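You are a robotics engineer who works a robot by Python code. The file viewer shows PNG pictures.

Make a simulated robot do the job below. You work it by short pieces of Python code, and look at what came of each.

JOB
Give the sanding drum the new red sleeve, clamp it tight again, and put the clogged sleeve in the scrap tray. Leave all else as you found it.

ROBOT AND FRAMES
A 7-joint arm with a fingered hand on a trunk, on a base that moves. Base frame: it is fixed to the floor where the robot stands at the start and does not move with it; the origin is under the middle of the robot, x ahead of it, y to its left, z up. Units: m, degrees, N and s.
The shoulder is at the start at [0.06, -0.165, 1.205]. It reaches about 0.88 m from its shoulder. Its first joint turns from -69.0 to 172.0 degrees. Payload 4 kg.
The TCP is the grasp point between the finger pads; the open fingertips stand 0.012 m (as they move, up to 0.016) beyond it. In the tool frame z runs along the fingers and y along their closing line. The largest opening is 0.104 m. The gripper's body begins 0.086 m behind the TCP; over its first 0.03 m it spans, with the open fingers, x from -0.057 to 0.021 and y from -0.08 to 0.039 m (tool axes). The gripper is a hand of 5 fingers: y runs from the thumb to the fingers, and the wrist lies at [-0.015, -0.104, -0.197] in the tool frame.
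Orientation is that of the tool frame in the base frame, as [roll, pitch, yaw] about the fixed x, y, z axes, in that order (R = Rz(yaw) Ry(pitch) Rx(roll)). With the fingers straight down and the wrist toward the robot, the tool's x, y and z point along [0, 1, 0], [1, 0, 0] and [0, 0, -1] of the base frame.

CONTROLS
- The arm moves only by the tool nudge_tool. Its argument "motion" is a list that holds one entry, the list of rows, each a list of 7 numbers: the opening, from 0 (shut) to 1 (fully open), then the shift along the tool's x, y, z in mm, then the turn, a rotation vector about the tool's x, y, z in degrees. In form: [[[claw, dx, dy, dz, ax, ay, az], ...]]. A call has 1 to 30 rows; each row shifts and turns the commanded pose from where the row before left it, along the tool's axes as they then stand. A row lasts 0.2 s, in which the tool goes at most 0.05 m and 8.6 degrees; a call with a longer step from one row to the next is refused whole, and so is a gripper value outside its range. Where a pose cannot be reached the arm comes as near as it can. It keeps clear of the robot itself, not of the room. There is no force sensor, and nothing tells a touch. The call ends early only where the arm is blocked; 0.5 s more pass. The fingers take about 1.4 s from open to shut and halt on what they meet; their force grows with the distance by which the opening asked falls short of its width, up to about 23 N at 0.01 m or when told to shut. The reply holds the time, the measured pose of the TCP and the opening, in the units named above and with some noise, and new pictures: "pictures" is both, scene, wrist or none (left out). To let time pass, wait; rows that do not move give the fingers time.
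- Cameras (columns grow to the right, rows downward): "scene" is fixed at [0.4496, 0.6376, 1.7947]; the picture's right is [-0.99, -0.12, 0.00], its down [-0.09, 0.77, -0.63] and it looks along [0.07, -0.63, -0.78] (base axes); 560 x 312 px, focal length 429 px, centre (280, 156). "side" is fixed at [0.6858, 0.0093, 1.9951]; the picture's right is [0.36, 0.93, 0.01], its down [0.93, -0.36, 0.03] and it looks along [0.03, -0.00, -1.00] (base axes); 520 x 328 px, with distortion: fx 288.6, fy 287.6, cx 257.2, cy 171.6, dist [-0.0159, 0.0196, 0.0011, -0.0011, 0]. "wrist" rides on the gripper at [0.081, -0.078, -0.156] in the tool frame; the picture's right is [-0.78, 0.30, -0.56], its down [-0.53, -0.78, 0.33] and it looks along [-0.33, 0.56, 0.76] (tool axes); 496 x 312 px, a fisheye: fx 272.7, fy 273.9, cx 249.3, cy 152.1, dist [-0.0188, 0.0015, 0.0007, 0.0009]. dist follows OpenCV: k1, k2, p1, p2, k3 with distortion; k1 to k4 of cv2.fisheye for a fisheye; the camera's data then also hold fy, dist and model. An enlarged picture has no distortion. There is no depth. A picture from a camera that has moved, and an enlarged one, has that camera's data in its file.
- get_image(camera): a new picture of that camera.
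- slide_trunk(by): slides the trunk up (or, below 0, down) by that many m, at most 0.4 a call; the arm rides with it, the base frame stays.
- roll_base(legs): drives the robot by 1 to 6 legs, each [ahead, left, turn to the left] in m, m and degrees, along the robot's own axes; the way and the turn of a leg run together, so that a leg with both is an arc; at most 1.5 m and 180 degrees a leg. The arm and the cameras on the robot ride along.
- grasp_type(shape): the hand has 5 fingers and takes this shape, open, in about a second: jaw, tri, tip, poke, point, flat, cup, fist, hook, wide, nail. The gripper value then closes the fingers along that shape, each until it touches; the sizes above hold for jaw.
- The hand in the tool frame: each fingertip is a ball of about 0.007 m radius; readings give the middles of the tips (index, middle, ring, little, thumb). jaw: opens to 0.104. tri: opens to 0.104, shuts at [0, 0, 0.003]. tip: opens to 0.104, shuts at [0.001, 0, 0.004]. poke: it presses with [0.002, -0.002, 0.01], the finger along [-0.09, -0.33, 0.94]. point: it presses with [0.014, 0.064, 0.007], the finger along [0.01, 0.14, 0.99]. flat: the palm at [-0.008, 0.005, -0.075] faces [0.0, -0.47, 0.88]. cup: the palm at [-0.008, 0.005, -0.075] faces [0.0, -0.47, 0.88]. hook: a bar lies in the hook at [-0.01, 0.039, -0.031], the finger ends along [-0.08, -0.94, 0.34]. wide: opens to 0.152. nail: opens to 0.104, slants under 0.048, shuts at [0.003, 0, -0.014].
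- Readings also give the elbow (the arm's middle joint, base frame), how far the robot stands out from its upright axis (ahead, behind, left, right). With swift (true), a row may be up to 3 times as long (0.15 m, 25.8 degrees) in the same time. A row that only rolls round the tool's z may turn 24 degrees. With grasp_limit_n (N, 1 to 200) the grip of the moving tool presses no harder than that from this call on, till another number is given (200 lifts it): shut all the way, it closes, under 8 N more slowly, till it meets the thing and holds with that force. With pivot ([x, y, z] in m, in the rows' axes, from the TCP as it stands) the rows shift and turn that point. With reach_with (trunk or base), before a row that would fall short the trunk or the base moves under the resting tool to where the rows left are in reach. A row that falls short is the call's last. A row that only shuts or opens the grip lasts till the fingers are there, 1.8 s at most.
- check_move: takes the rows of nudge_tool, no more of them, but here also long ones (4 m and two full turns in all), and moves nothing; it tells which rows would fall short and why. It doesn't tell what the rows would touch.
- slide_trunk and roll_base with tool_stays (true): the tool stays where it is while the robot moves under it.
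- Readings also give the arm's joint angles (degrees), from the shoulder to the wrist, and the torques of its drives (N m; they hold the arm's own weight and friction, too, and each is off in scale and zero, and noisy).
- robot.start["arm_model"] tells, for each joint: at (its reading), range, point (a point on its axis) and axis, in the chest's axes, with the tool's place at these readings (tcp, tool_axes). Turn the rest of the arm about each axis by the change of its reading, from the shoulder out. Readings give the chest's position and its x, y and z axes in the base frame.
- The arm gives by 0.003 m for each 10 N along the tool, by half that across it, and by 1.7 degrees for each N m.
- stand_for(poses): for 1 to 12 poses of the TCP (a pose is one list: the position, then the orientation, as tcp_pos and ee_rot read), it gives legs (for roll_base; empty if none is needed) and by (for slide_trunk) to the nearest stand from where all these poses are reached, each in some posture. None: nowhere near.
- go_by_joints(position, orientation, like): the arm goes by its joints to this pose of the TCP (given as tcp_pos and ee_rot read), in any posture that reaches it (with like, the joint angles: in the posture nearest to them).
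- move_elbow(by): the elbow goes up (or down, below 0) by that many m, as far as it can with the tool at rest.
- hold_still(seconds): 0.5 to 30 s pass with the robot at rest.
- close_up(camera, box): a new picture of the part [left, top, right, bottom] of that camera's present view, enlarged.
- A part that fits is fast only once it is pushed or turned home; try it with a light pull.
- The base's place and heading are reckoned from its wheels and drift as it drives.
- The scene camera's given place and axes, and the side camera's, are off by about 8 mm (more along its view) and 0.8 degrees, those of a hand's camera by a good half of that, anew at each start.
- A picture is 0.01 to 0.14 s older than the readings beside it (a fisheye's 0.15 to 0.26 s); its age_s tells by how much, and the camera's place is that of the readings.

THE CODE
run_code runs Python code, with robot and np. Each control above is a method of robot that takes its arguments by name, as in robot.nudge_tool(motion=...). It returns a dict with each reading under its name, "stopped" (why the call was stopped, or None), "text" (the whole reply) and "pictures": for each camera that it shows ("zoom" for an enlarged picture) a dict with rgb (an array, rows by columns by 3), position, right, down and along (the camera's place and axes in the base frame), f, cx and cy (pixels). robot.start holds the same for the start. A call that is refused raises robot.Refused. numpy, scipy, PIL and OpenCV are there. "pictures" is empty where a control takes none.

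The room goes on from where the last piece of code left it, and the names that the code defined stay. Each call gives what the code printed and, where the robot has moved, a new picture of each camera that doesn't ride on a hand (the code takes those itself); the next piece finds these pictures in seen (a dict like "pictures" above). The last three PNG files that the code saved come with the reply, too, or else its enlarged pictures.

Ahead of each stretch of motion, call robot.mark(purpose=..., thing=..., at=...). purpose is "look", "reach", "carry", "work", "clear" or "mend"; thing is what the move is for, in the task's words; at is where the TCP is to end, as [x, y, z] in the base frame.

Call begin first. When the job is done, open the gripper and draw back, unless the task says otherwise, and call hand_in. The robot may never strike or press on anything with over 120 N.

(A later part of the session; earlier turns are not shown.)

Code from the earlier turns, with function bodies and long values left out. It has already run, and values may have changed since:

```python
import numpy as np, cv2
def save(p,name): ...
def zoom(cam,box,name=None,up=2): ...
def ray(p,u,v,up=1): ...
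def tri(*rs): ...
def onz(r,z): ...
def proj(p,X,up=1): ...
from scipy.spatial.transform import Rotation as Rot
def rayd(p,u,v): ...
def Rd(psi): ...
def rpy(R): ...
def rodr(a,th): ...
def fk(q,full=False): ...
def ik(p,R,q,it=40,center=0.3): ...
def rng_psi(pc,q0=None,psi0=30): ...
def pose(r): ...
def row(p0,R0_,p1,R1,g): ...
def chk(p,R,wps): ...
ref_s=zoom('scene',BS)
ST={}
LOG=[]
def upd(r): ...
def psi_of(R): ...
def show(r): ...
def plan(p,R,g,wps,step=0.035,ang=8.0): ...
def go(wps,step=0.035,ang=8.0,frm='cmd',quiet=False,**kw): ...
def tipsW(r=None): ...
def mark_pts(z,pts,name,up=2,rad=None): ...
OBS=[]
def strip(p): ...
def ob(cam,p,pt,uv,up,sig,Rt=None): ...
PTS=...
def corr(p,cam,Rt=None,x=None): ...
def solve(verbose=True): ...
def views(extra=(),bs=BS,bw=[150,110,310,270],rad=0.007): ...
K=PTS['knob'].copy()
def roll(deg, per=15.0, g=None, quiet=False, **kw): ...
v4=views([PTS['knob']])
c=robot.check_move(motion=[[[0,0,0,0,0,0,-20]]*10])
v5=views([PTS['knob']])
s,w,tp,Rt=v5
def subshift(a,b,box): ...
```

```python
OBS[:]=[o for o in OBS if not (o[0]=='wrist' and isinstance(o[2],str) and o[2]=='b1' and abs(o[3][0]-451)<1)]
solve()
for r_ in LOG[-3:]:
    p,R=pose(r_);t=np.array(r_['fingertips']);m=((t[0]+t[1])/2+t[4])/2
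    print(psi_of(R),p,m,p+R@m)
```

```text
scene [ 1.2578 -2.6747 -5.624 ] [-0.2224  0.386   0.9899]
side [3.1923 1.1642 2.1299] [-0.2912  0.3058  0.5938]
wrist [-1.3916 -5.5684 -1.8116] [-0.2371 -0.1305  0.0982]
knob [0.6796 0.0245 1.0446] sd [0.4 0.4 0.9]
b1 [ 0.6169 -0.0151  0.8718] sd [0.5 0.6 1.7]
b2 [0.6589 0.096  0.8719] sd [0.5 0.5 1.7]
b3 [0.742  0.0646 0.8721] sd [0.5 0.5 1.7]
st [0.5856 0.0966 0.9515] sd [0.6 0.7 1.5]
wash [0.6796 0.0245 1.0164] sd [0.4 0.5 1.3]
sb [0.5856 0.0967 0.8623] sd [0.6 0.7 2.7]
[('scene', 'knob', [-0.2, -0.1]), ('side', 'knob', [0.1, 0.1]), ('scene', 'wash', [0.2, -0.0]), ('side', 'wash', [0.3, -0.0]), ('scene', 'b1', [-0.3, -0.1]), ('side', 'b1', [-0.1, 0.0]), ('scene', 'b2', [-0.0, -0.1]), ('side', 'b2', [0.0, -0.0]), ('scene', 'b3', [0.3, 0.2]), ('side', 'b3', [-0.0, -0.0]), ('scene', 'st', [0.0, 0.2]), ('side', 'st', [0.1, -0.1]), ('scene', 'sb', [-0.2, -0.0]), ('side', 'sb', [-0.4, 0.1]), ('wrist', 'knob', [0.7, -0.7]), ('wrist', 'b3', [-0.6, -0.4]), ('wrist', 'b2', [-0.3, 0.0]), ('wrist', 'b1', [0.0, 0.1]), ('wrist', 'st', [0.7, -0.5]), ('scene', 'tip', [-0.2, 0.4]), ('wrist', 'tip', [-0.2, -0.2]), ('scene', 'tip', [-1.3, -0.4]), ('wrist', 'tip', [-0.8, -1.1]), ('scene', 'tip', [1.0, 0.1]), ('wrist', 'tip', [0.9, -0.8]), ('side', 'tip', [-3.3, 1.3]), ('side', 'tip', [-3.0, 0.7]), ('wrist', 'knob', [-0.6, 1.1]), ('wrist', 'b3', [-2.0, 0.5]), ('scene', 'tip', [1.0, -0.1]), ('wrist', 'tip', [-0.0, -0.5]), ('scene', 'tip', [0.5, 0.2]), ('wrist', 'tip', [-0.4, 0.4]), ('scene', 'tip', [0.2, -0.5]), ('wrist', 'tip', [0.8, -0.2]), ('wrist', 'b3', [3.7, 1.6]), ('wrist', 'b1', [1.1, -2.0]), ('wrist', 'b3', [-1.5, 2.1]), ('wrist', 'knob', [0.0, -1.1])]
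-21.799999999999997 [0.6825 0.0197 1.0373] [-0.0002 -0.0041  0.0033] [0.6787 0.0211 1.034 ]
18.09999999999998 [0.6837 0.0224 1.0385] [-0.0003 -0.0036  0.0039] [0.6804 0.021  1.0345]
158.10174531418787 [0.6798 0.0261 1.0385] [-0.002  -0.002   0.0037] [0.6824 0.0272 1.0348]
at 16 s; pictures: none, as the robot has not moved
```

```python
def raw(rows,quiet=False,**kw):
    r=robot.nudge_tool(motion=[[list(map(float,x)) for x in rows]],**kw);upd(r);LOG.append(r)
    for x in rows:
        ST['cp']=ST['cp']+ST['cR']@np.array(x[1:4])/1000
        ST['cR']=ST['cR']@Rot.from_rotvec(x[4:7],degrees=True).as_matrix();ST['g']=x[0]
    if not quiet:
        show(r);print('  err mm',(ST['p']-ST['cp'])*1000,'deg',Rot.from_matrix(ST['R']@ST['cR'].T).as_rotvec(degrees=True))
    return r
def rr(g,ccw,up=0): return [g,0,0,-up,0,0,-ccw]
def edge(img,cols=(268,280),rows=(225,262)):
    return cv2.cvtColor(img[rows[0]:rows[1],cols[0]:cols[1]],cv2.COLOR_RGB2GRAY).astype(float).mean(1).round().astype(int).tolist()
robot.mark(purpose='work',thing='clamp knob of the sanding drum',at=[K[0],K[1],1.042])
r=raw([rr(0.62,0)]+[rr(0.62,-14)]+[rr(0.62,-22)]*9+[rr(0.6,-20),rr(0.55,-8,1.0)])
v6=views([PTS['knob']])
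```

```text
t 19.9 stopped None p [0.6816 0.0216 1.0393] psi -82.0 zaxis [-0.0015 -0.002  -1.    ] w 0.0568
  tips [[0.0083, 0.0349, 0.0037], [-0.0083, 0.0362, 0.0041], [-0.0249, -0.0076, -0.0564], [-0.0359, -0.008, -0.0623], [0.0, -0.0356, 0.0032]]
  q [116.3, 34.8, -116.7, 109.4, 88.4, -105.5, 149.5] tau [19.78, -1.01, 5.64, -2.78, -0.47, -0.55, -0.11] chest [0.1897, 0.1907, 1.2041]
  err mm [ 0.7123  0.1573 -0.2   ] deg [-0.1134  0.0845 -0.5999]
at 20 s; pictures: scene, side, a.png, b.png
```

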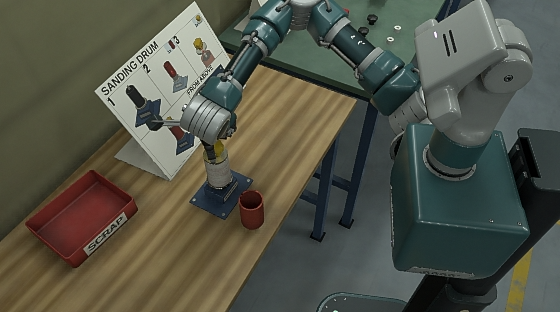

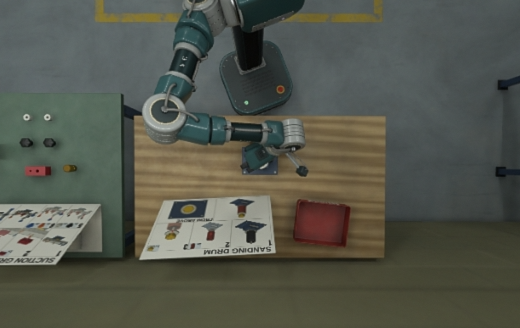

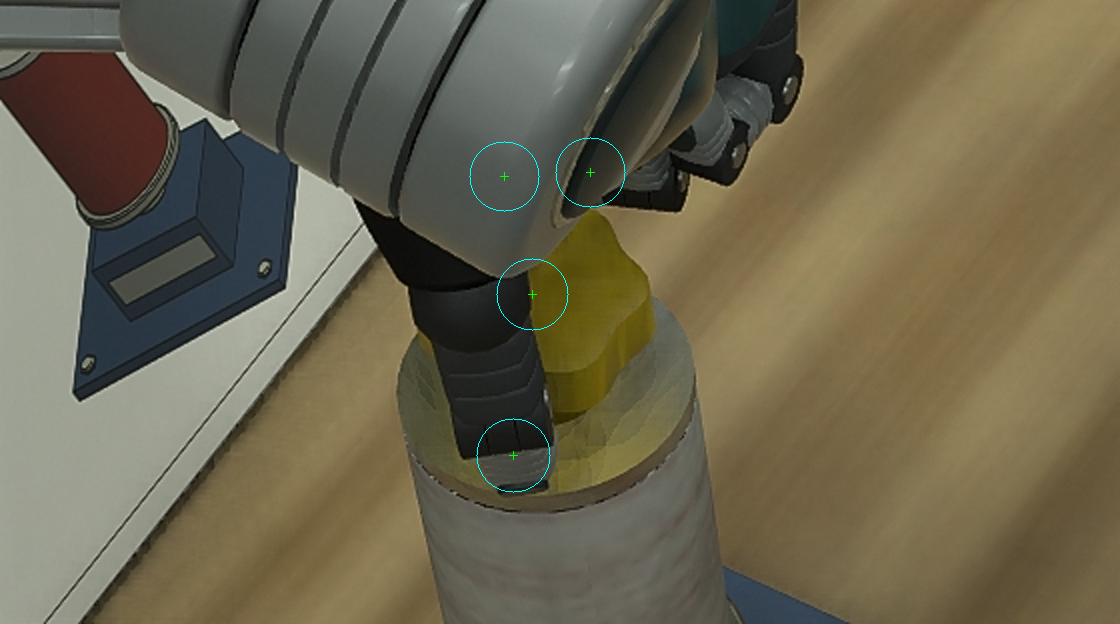

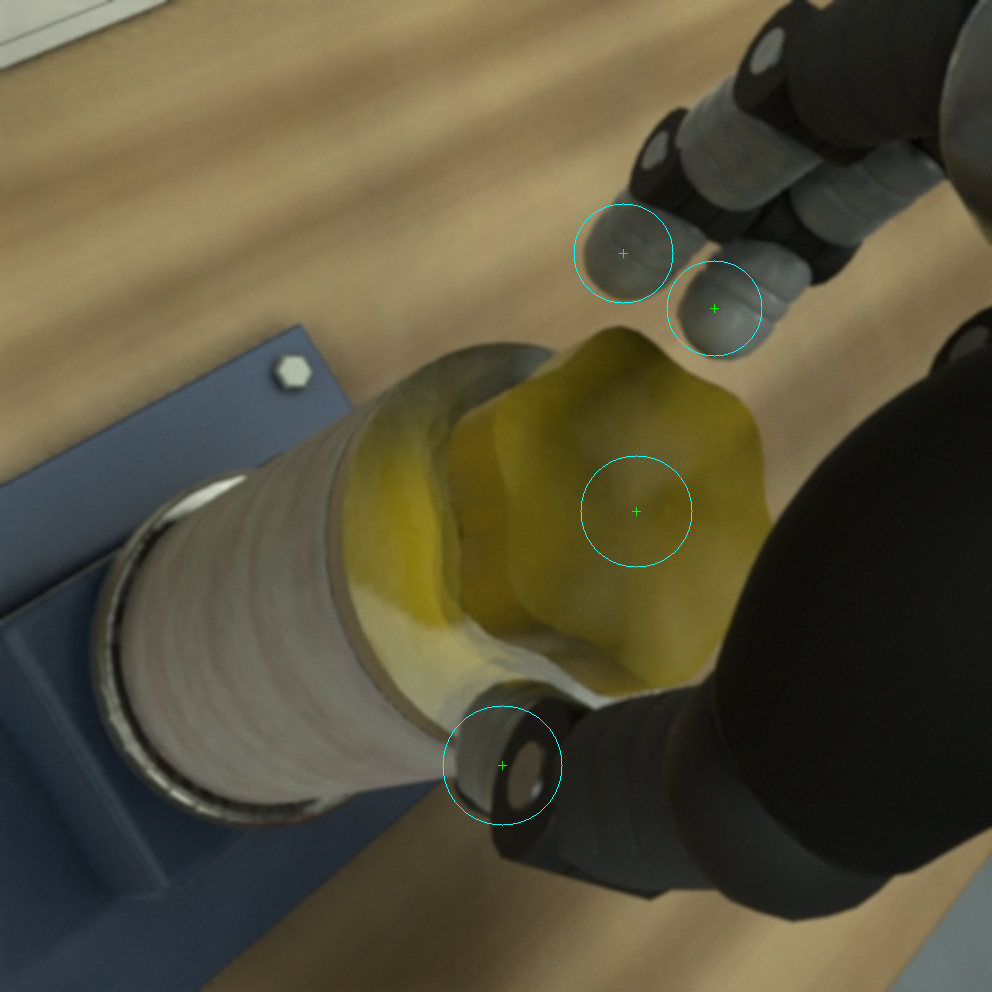

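```python
def sh(g,dw,ccw=0):
    d=ST['cR'].T@np.array(dw,float);return [g,d[0],d[1],d[2],0,0,-ccw]
r=raw([sh(0.5,[-0.6,1.3,0.5]),rr(0,0),rr(0,8)]+[rr(0,16)]*13+[rr(0,8,1.2)]*3)
v7=views([PTS['knob']])
print(edge(ref_s['rgb']));print(edge(v5[0]['rgb']));print(edge(v7[0]['rgb']))
```

```text
t 25.2 stopped None p [0.6788 0.0238 1.0411] psi 158.2 zaxis [ 0.0006  0.0016 -1.    ] w 0.0326
  tips [[0.0104, 0.0231, 0.0038], [-0.008, 0.0233, 0.0036], [-0.0251, -0.0052, -0.065], [-0.0369, -0.0059, -0.0701], [0.0, -0.0267, 0.0031]]
  q [102.5, 40.5, -104.4, 79.5, 132.7, -104.3, -117.9] tau [24.83, -0.18, 7.39, -3.05, 0.45, -0.15, -0.13] chest [0.1895, 0.19, 1.2055]
  err mm [-1.4877  1.0573 -2.5   ] deg [ 0.093  -0.0368 -0.4   ]
[93, 93, 96, 98, 100, 101, 109, 108, 108, 111, 114, 116, 117, 118, 120, 123, 124, 124, 126, 128, 128, 131, 138, 123, 71, 77, 77, 76, 73, 71, 66, 73, 100, 96, 95, 94, 98]
[82, 82, 83, 84, 88, 96, 93, 95, 97, 99, 100, 103, 104, 105, 108, 104, 106, 105, 107, 107, 106, 111, 90, 75, 78, 78, 77, 76, 75, 75, 58, 70, 100, 95, 95, 95, 98]
[90, 91, 95, 104, 103, 100, 102, 104, 105, 106, 106, 107, 108, 106, 106, 106, 106, 107, 107, 111, 102, 74, 78, 78, 78, 78, 78, 80, 81, 42, 41, 61, 102, 94, 94, 94, 98]
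at 25 s; pictures: scene, side, a.png, b.png
```

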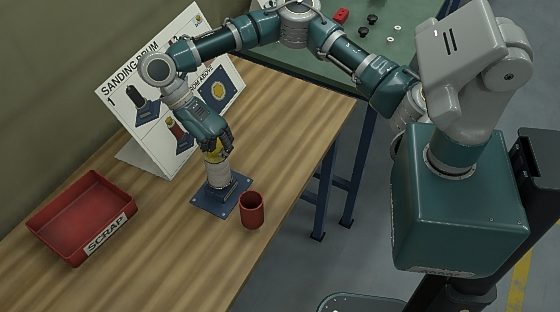

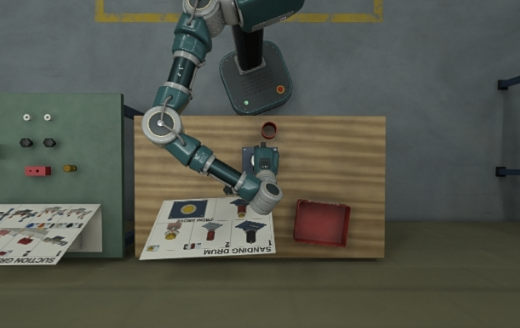

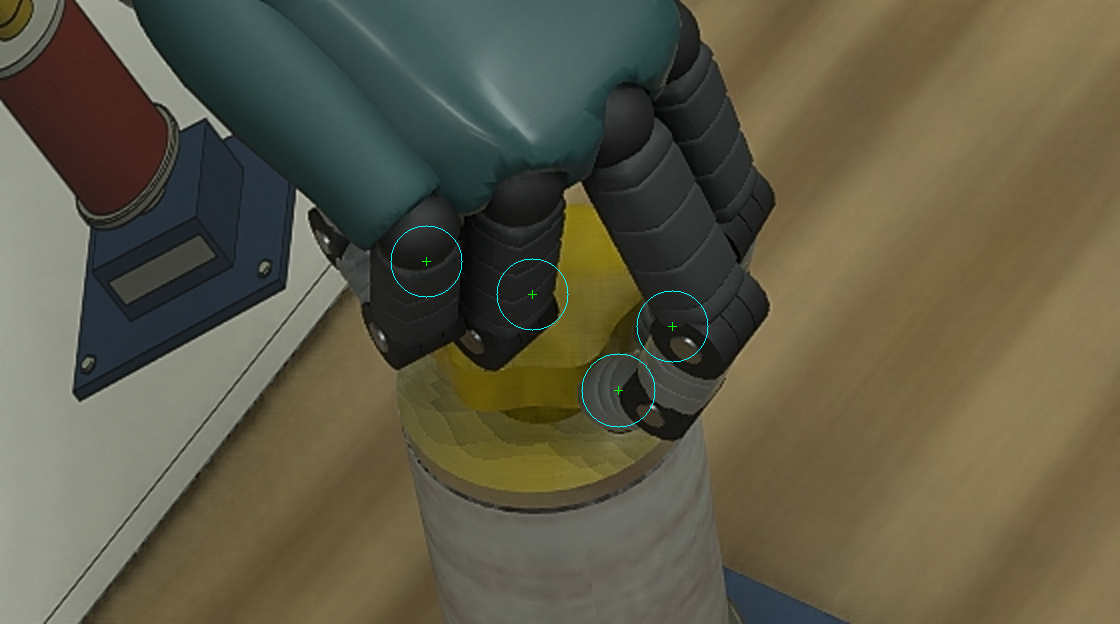

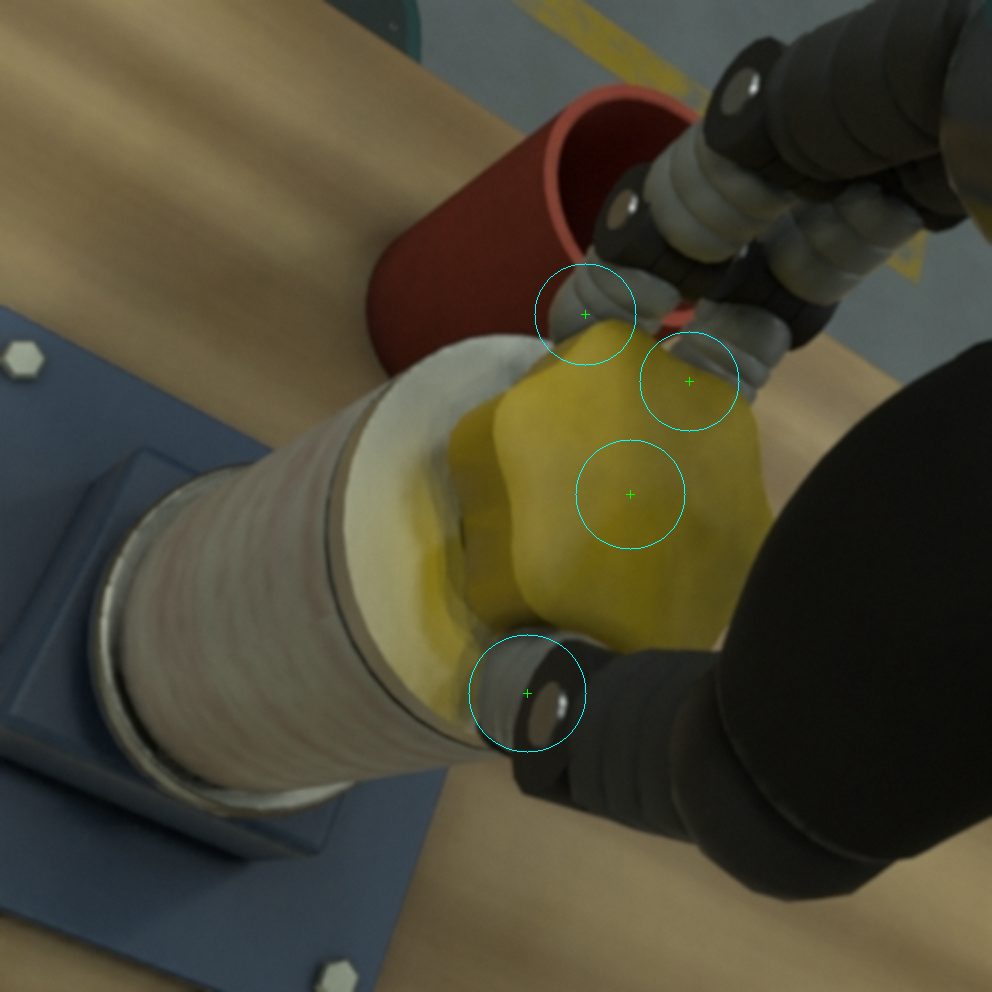

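```python
def edgepos(img):
    e=np.array(edge(img,rows=(215,262)),float)
    d=e[1:]-e[:-1];i=int(np.argmin((d[:-1]+d[1:])[:38]));wv=np.clip(-d[max(i-1,0):i+3],0,None)
    return 215+float((wv*np.arange(max(i-1,0),i+3)).sum()/wv.sum())
TURN=420
def unscrew():
    global TURN
    raw([rr(0.62,0),rr(0.62,-8,-2.5),rr(0.62,-18)]+[rr(0.62,-22)]*9+[rr(0.55,-16)],quiet=True)
    r=raw([rr(0,0),rr(0,8)]+[rr(0,16)]*13+[rr(0,8,1.2)]*3);TURN+=240
    v=views([]);print('turn',TURN,'edge',edgepos(v[0]['rgb']),edge(v[0]['rgb']))
    return v
print(edgepos(ref_s['rgb']),edgepos(v5[0]['rgb']),edgepos(v7[0]['rgb']))
v8=unscrew()
```

```text
247.77611940298507 246.41666666666666 253.025
t 35.1 stopped None p [0.6801 0.0228 1.0416] psi 158.4 zaxis [-0.0016  0.0006 -1.    ] w 0.0316
  tips [[0.0084, 0.023, 0.004], [-0.0079, 0.0251, 0.0041], [-0.0259, -0.0043, -0.0661], [-0.0369, -0.0057, -0.0697], [-0.001, -0.0256, 0.0034]]
  q [103.0, 40.3, -105.1, 79.3, 133.0, -104.2, -118.1] tau [26.32, -0.95, 7.43, -3.29, 0.56, 0.06, -0.15] chest [0.1908, 0.1884, 1.2045]
  err mm [-0.1877  0.0573 -3.1   ] deg [ 0.0367  0.093  -0.2   ]
turn 660 edge 243.13888888888889 [100, 102, 103, 102, 102, 104, 106, 106, 107, 107, 107, 107, 104, 106, 107, 107, 108, 110, 111, 80, 75, 77, 77, 77, 77, 79, 83, 57, 47, 49, 45, 62, 102, 95, 94, 94, 98]
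at 35 s; pictures: scene, side, a.png, b.png
```

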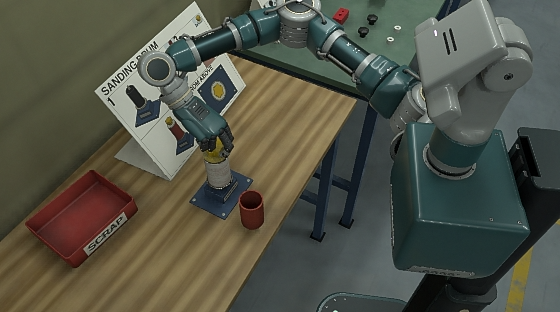

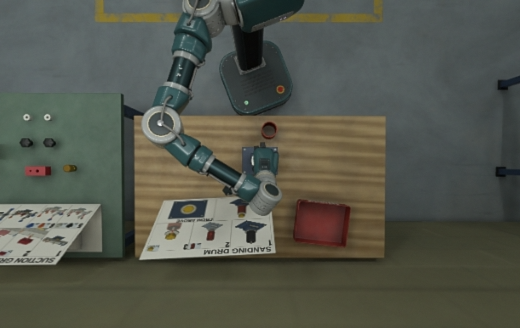

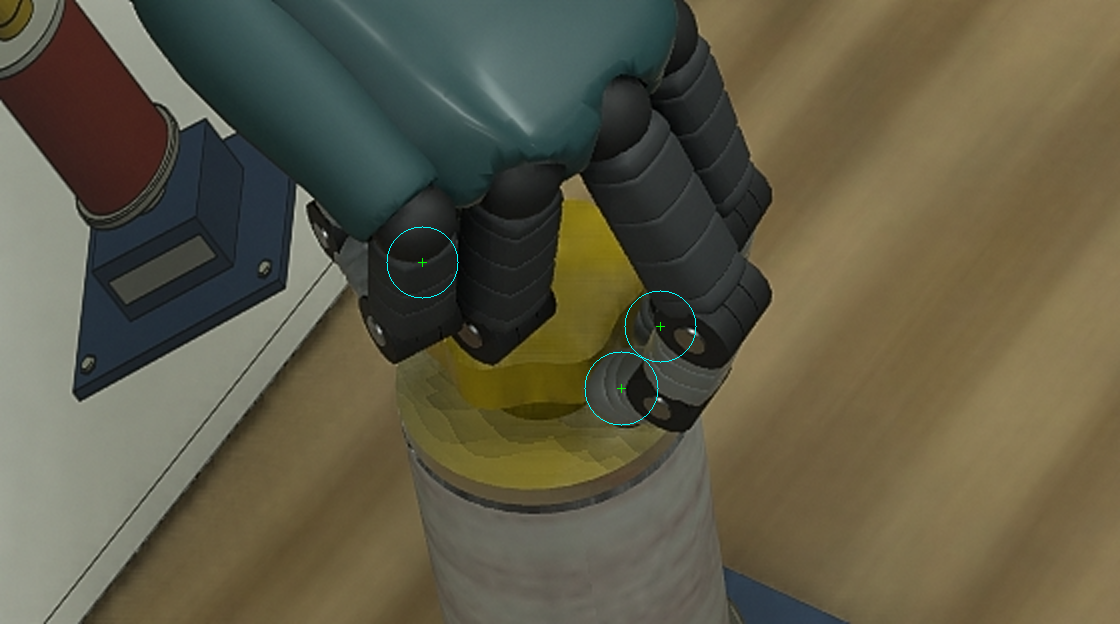

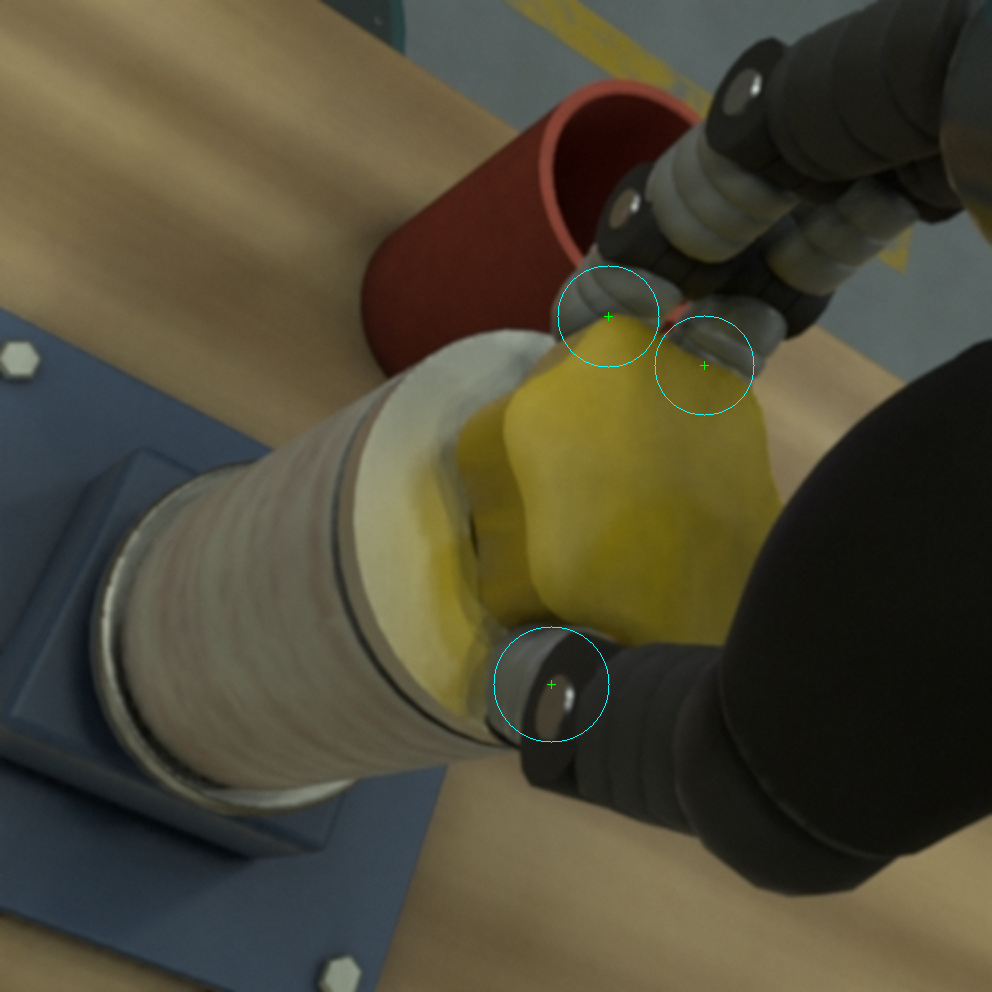

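```python
v9=unscrew()
```

```text
t 44.0 stopped None p [0.6807 0.0229 1.0425] psi 158.0 zaxis [-0.  0. -1.] w 0.0313
  tips [[0.0095, 0.0225, 0.0032], [-0.0094, 0.0247, 0.0037], [-0.0256, -0.0047, -0.0653], [-0.037, -0.0056, -0.0717], [0.0, -0.0254, 0.0029]]
  q [103.1, 40.4, -104.6, 79.1, 133.0, -104.6, -117.6] tau [25.21, -0.24, 7.59, -3.29, 0.6, 0.21, -0.12] chest [0.19, 0.1888, 1.2035]
  err mm [ 0.4123  0.1573 -3.3   ] deg [ 0.   0.  -0.6]
turn 900 edge 241.575 [102, 102, 103, 104, 105, 105, 107, 108, 108, 109, 107, 106, 107, 107, 108, 108, 113, 96, 73, 77, 77, 77, 76, 77, 81, 69, 44, 48, 50, 49, 46, 64, 102, 94, 94, 94, 97]
at 44 s; pictures: scene, side, a.png, b.png
```

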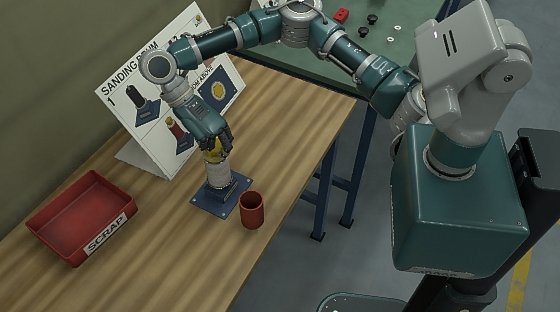

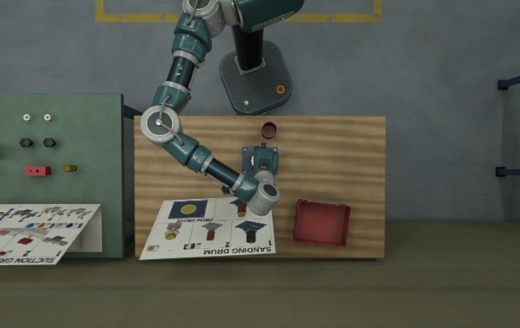

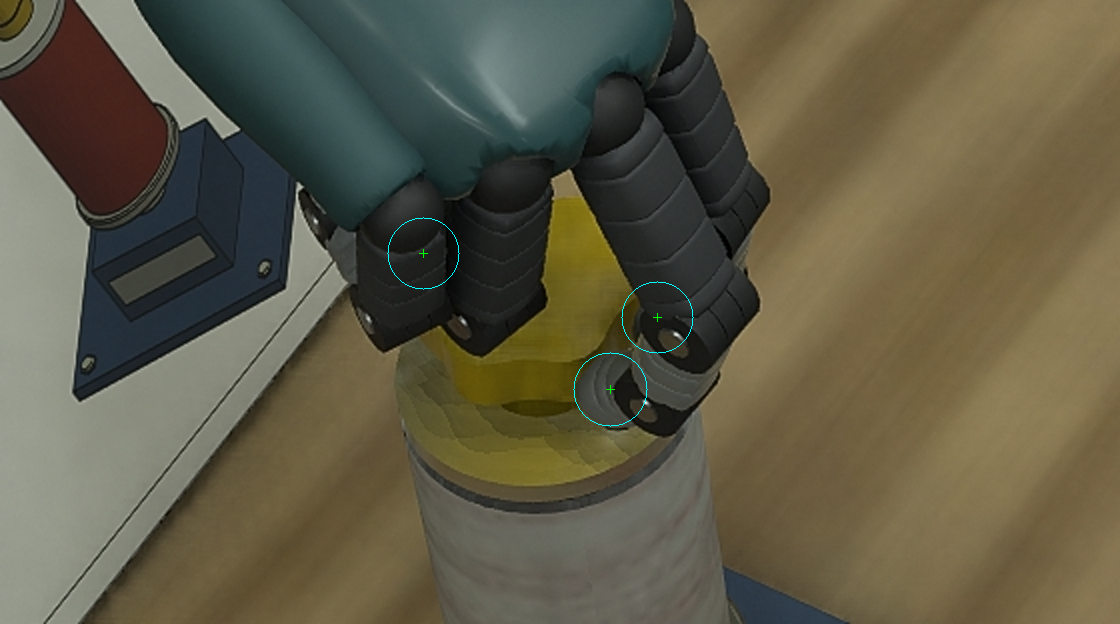

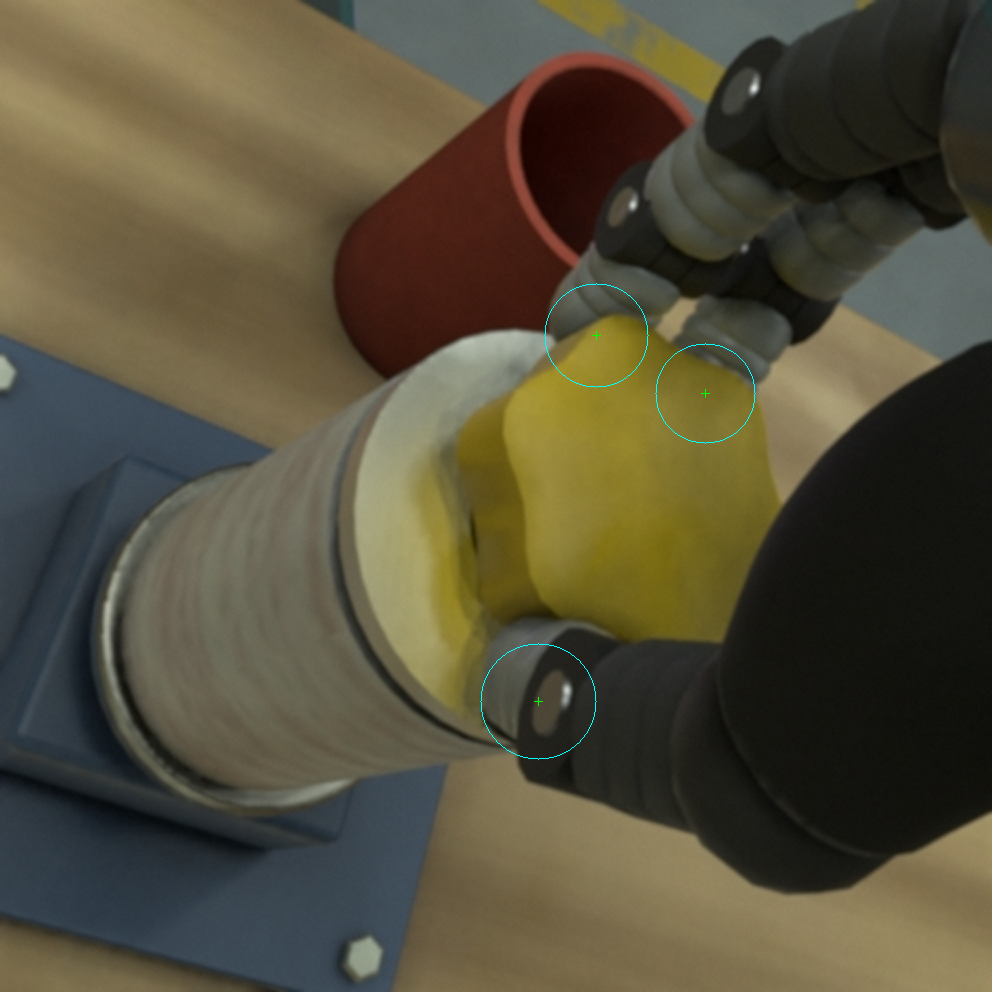

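```python
v10=unscrew()
```

```text
t 53.1 stopped None p [0.6804 0.0225 1.0427] psi 158.2 zaxis [-0.0032  0.0013 -1.    ] w 0.0317
  tips [[0.011, 0.0235, 0.004], [-0.0088, 0.025, 0.0047], [-0.0248, -0.0045, -0.0647], [-0.0364, -0.0059, -0.0714], [-0.0002, -0.0252, 0.0019]]
  q [103.3, 40.1, -105.1, 78.8, 133.4, -104.6, -118.0] tau [26.43, -0.94, 7.76, -3.96, 0.45, 0.5, -0.22] chest [0.1904, 0.1896, 1.2049]
  err mm [ 0.1123 -0.2427 -4.2   ] deg [ 0.0736  0.186  -0.4   ]
turn 1140 edge 248.1216216216216 [102, 104, 105, 106, 106, 106, 108, 110, 107, 105, 108, 108, 108, 109, 111, 106, 77, 76, 77, 77, 77, 78, 80, 86, 21, 12, 62, 52, 57, 56, 52, 69, 101, 94, 94, 94, 98]
at 53 s; pictures: scene, side, a.png, b.png
```

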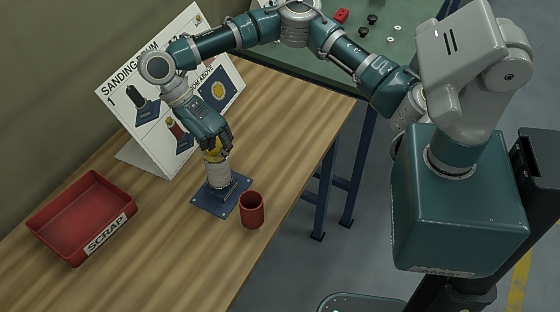

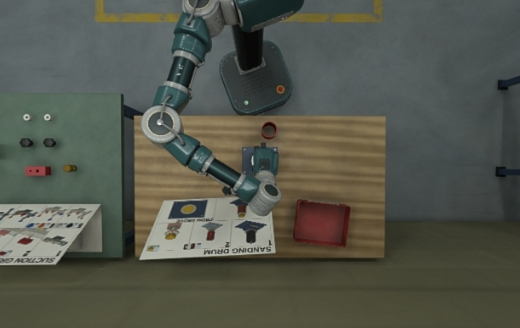

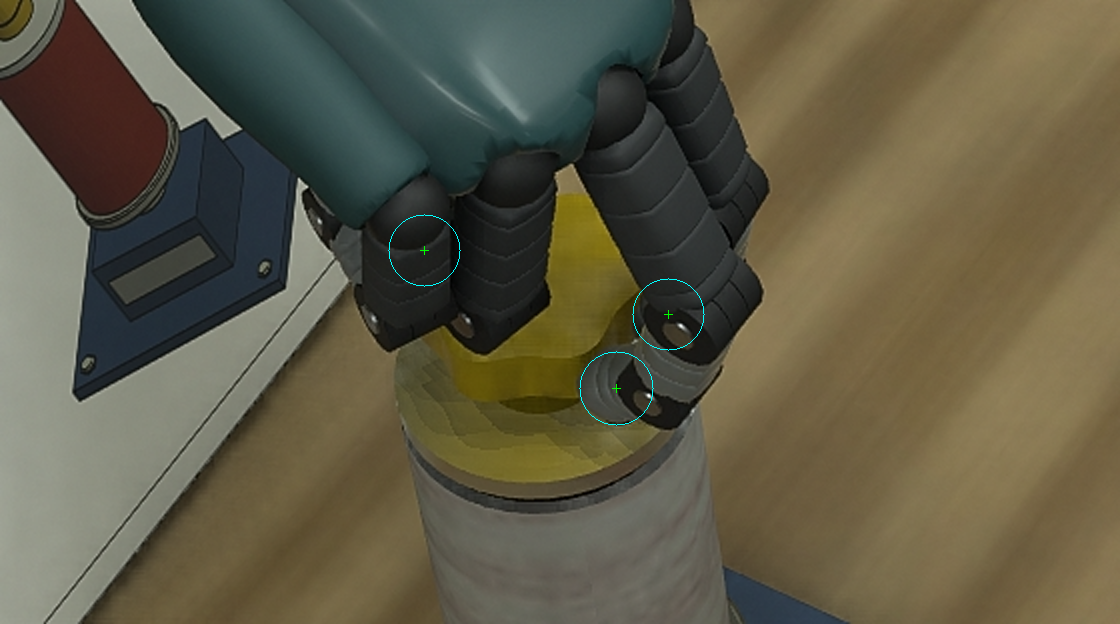

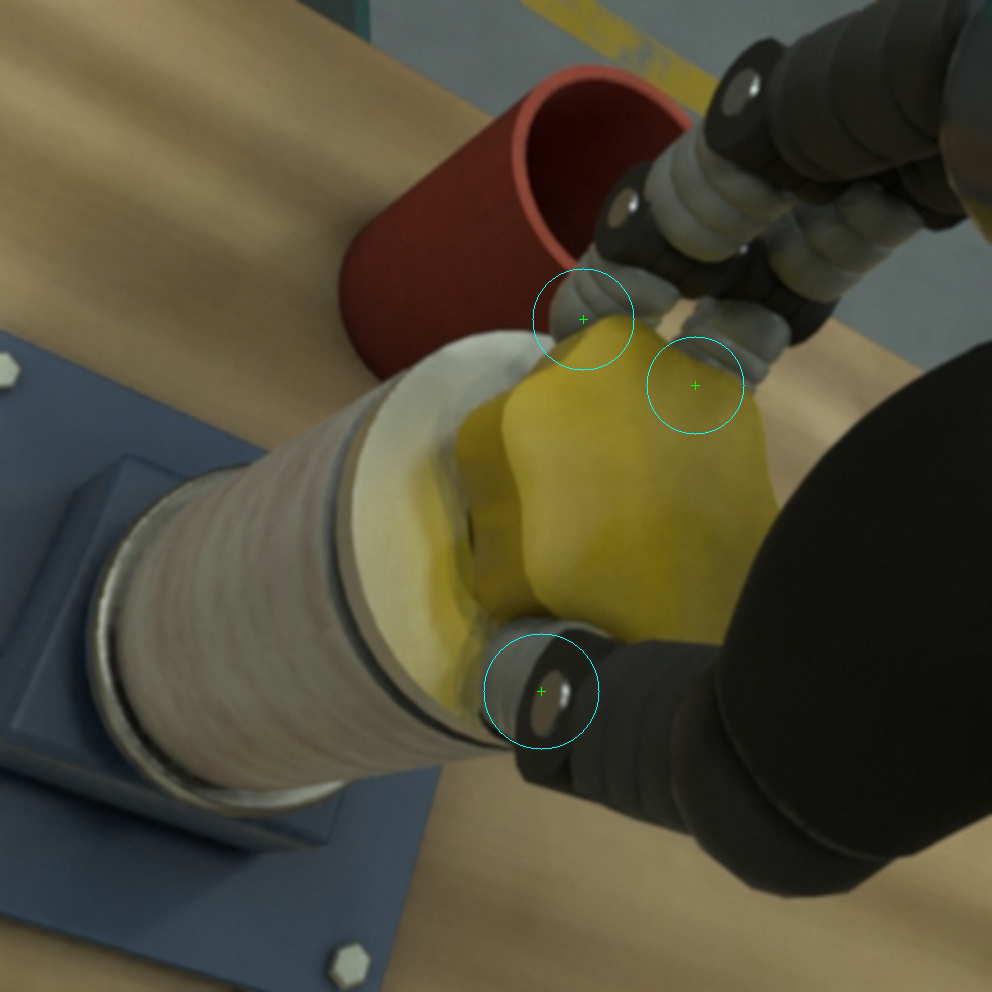

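```python
v11=unscrew()
```

```text
t 62.1 stopped None p [0.6819 0.0209 1.0436] psi 158.3 zaxis [-0.0029 -0.0026 -1.    ] w 0.0338
  tips [[0.0089, 0.0246, 0.0039], [-0.0071, 0.0262, 0.0034], [-0.0241, -0.0042, -0.0653], [-0.0369, -0.0056, -0.0701], [0.0003, -0.0247, 0.0023]]
  q [103.2, 40.1, -104.6, 78.9, 133.0, -105.0, -117.7] tau [25.25, -1.63, 7.99, -2.68, 1.05, 0.37, -0.19] chest [0.1905, 0.1885, 1.2046]
  err mm [ 1.6123 -1.8427 -4.4   ] deg [-0.1493  0.1665 -0.3002]
turn 1380 edge 246.65116279069767 [104, 105, 106, 107, 106, 107, 109, 105, 106, 106, 107, 108, 107, 110, 82, 75, 77, 77, 78, 78, 79, 86, 52, 4, 0, 17, 67, 55, 60, 59, 56, 70, 100, 95, 94, 94, 98]
at 62 s; pictures: scene, side, a.png, b.png
```

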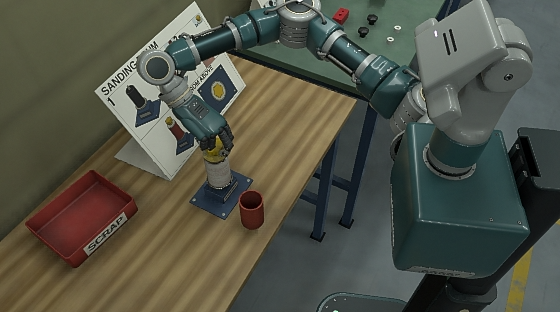

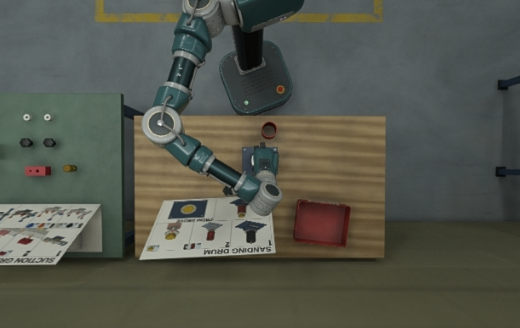

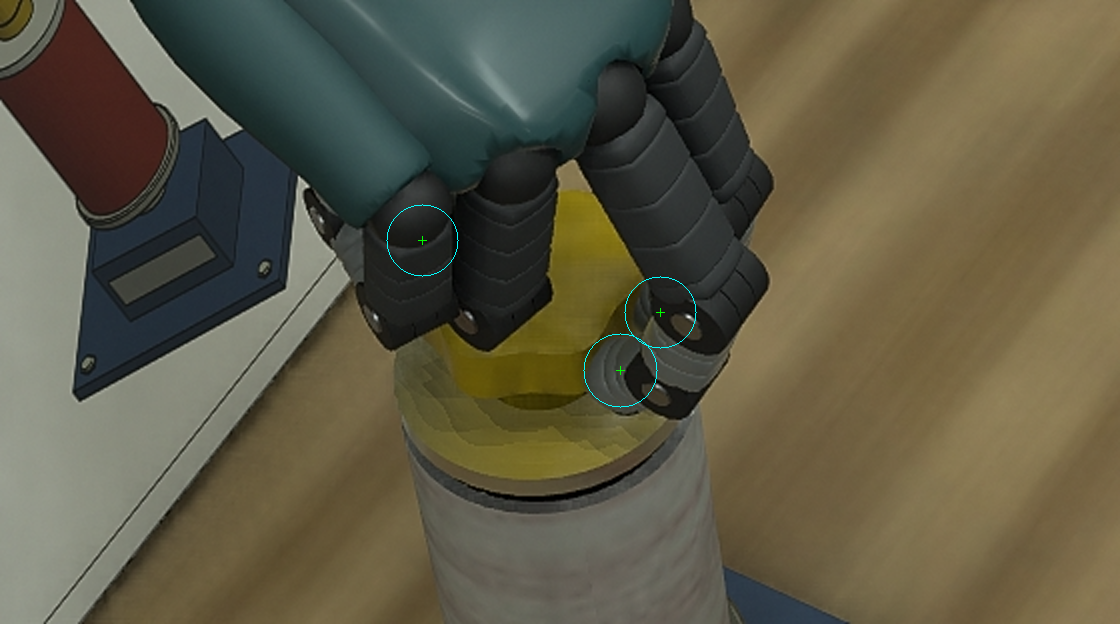

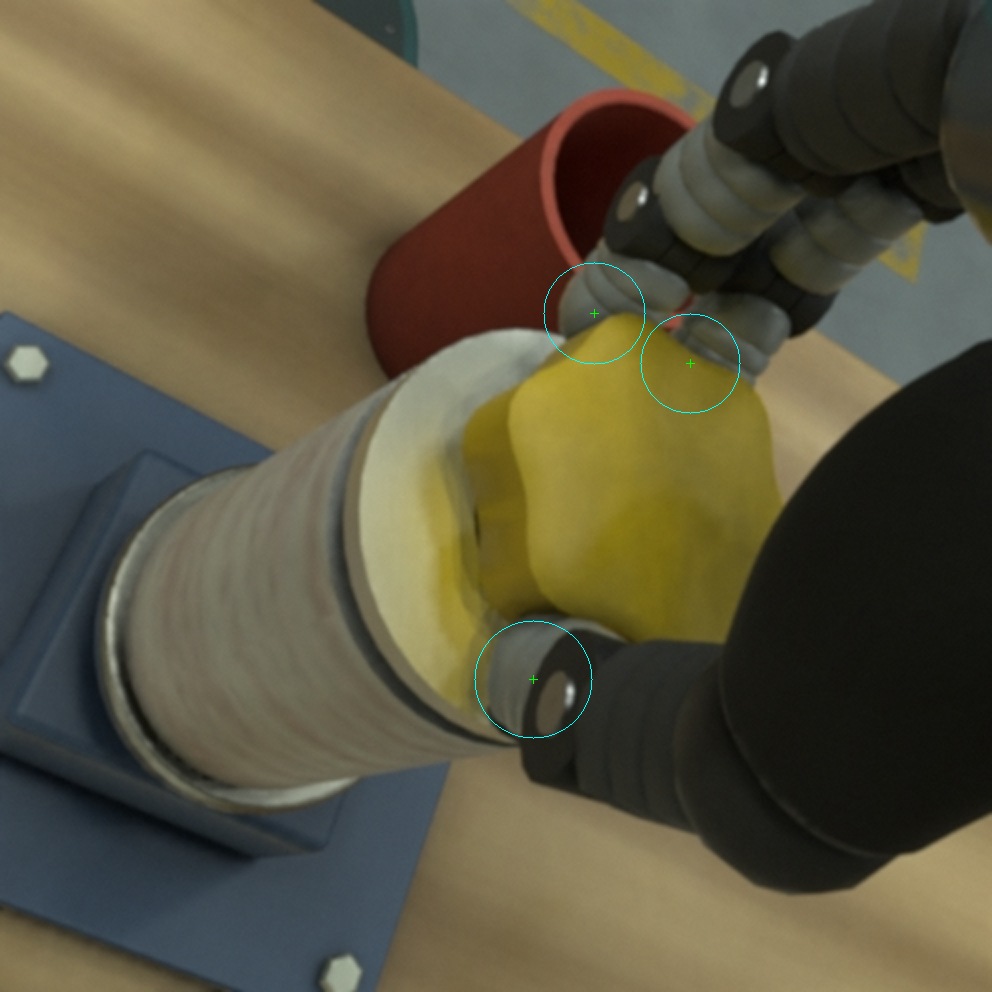

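```python
v12=unscrew()
```

```text
t 71.2 stopped None p [0.6801 0.0236 1.0448] psi 158.4 zaxis [ 0.0039  0.0003 -1.    ] w 0.0323
  tips [[0.0091, 0.0238, 0.0039], [-0.0102, 0.0243, 0.0044], [-0.0252, -0.0052, -0.0652], [-0.0368, -0.0044, -0.0711], [0.0007, -0.0249, 0.0029]]
  q [102.9, 40.4, -104.2, 79.2, 132.7, -104.7, -117.8] tau [25.62, -0.75, 7.83, -3.32, 0.54, 0.12, -0.17] chest [0.1908, 0.1892, 1.2076]
  err mm [-0.1877  0.8573 -4.3   ] deg [ 0.0197 -0.2227 -0.2002]
turn 1620 edge 245.03703703703704 [104, 105, 106, 108, 108, 106, 106, 107, 107, 108, 108, 112, 96, 74, 78, 78, 78, 79, 78, 83, 80, 8, 2, 4, 1, 18, 70, 54, 62, 60, 57, 72, 100, 95, 94, 94, 98]
at 71 s; pictures: scene, side, a.png, b.png
```

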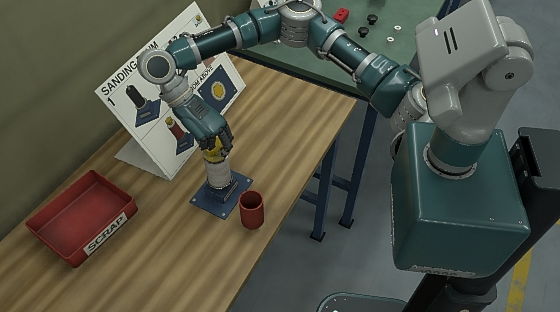

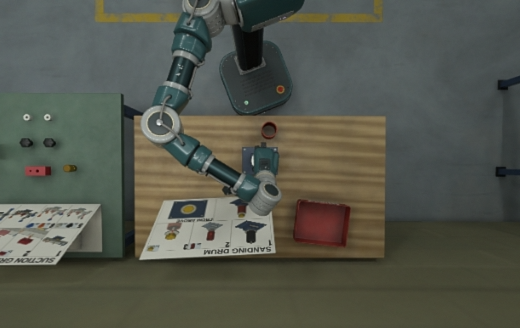

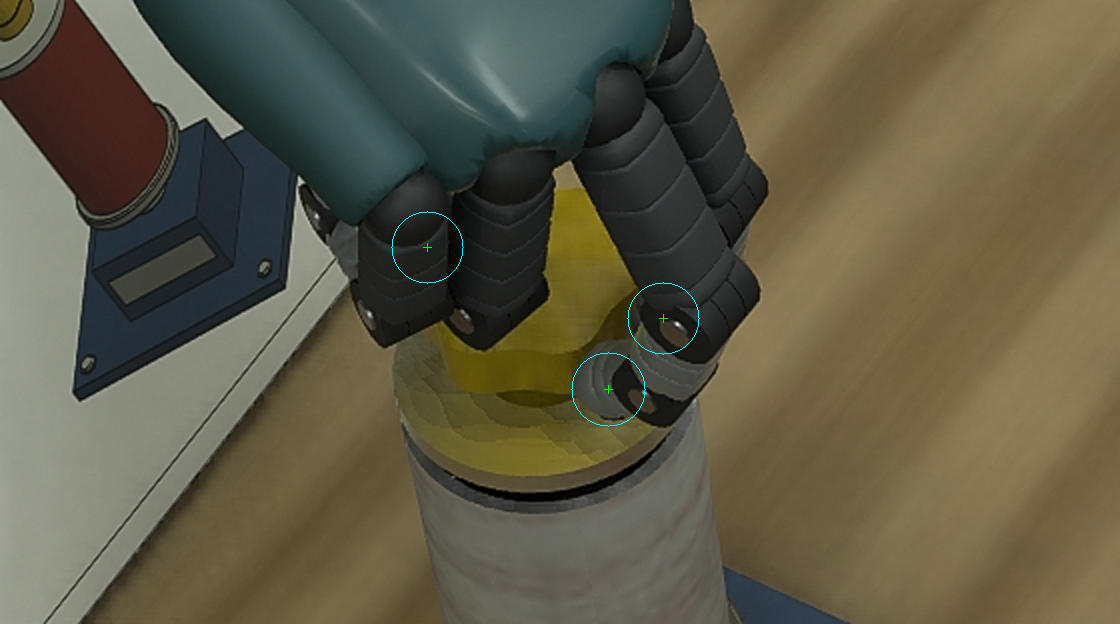

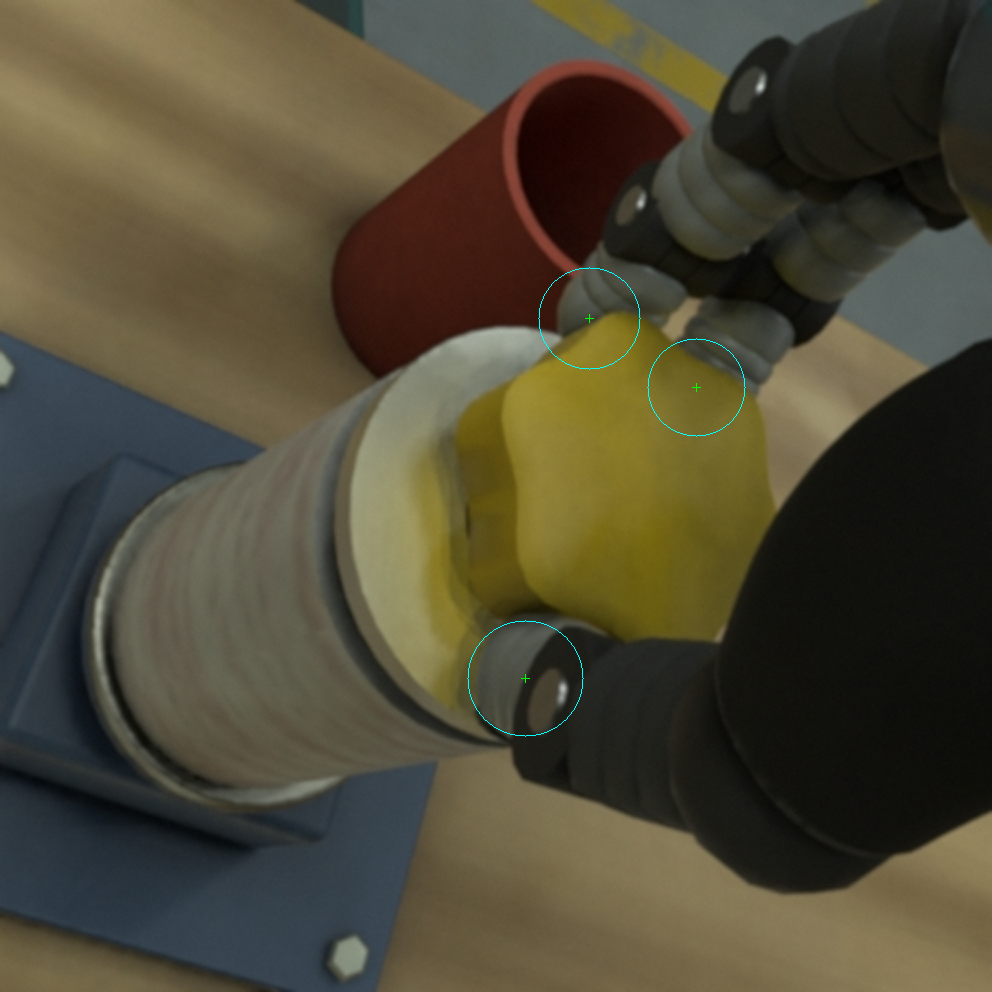

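```python
v13=unscrew()
```

```text
t 80.5 stopped None p [0.6793 0.0239 1.049 ] psi 158.1 zaxis [-0.  0. -1.] w 0.0316
  tips [[0.008, 0.0244, 0.0038], [-0.0085, 0.0239, 0.0042], [-0.0248, -0.0053, -0.066], [-0.0365, -0.0058, -0.0713], [-0.0003, -0.0268, 0.0029]]
  q [103.7, 40.1, -104.6, 79.0, 133.5, -105.0, -117.3] tau [22.7, -0.57, 6.2, -2.38, 0.59, -0.31, -0.13] chest [0.1917, 0.189, 1.2038]
  err mm [-0.9877  1.1573 -1.2   ] deg [ 0.   0.  -0.5]
turn 1860 edge 239.44155844155844 [105, 106, 108, 108, 107, 112, 105, 78, 75, 76, 77, 77, 77, 80, 82, 39, 5, 6, 9, 8, 8, 9, 7, 7, 2, 25, 87, 66, 73, 73, 71, 80, 98, 95, 94, 94, 98]
at 80 s; pictures: scene, side, a.png, b.png
```

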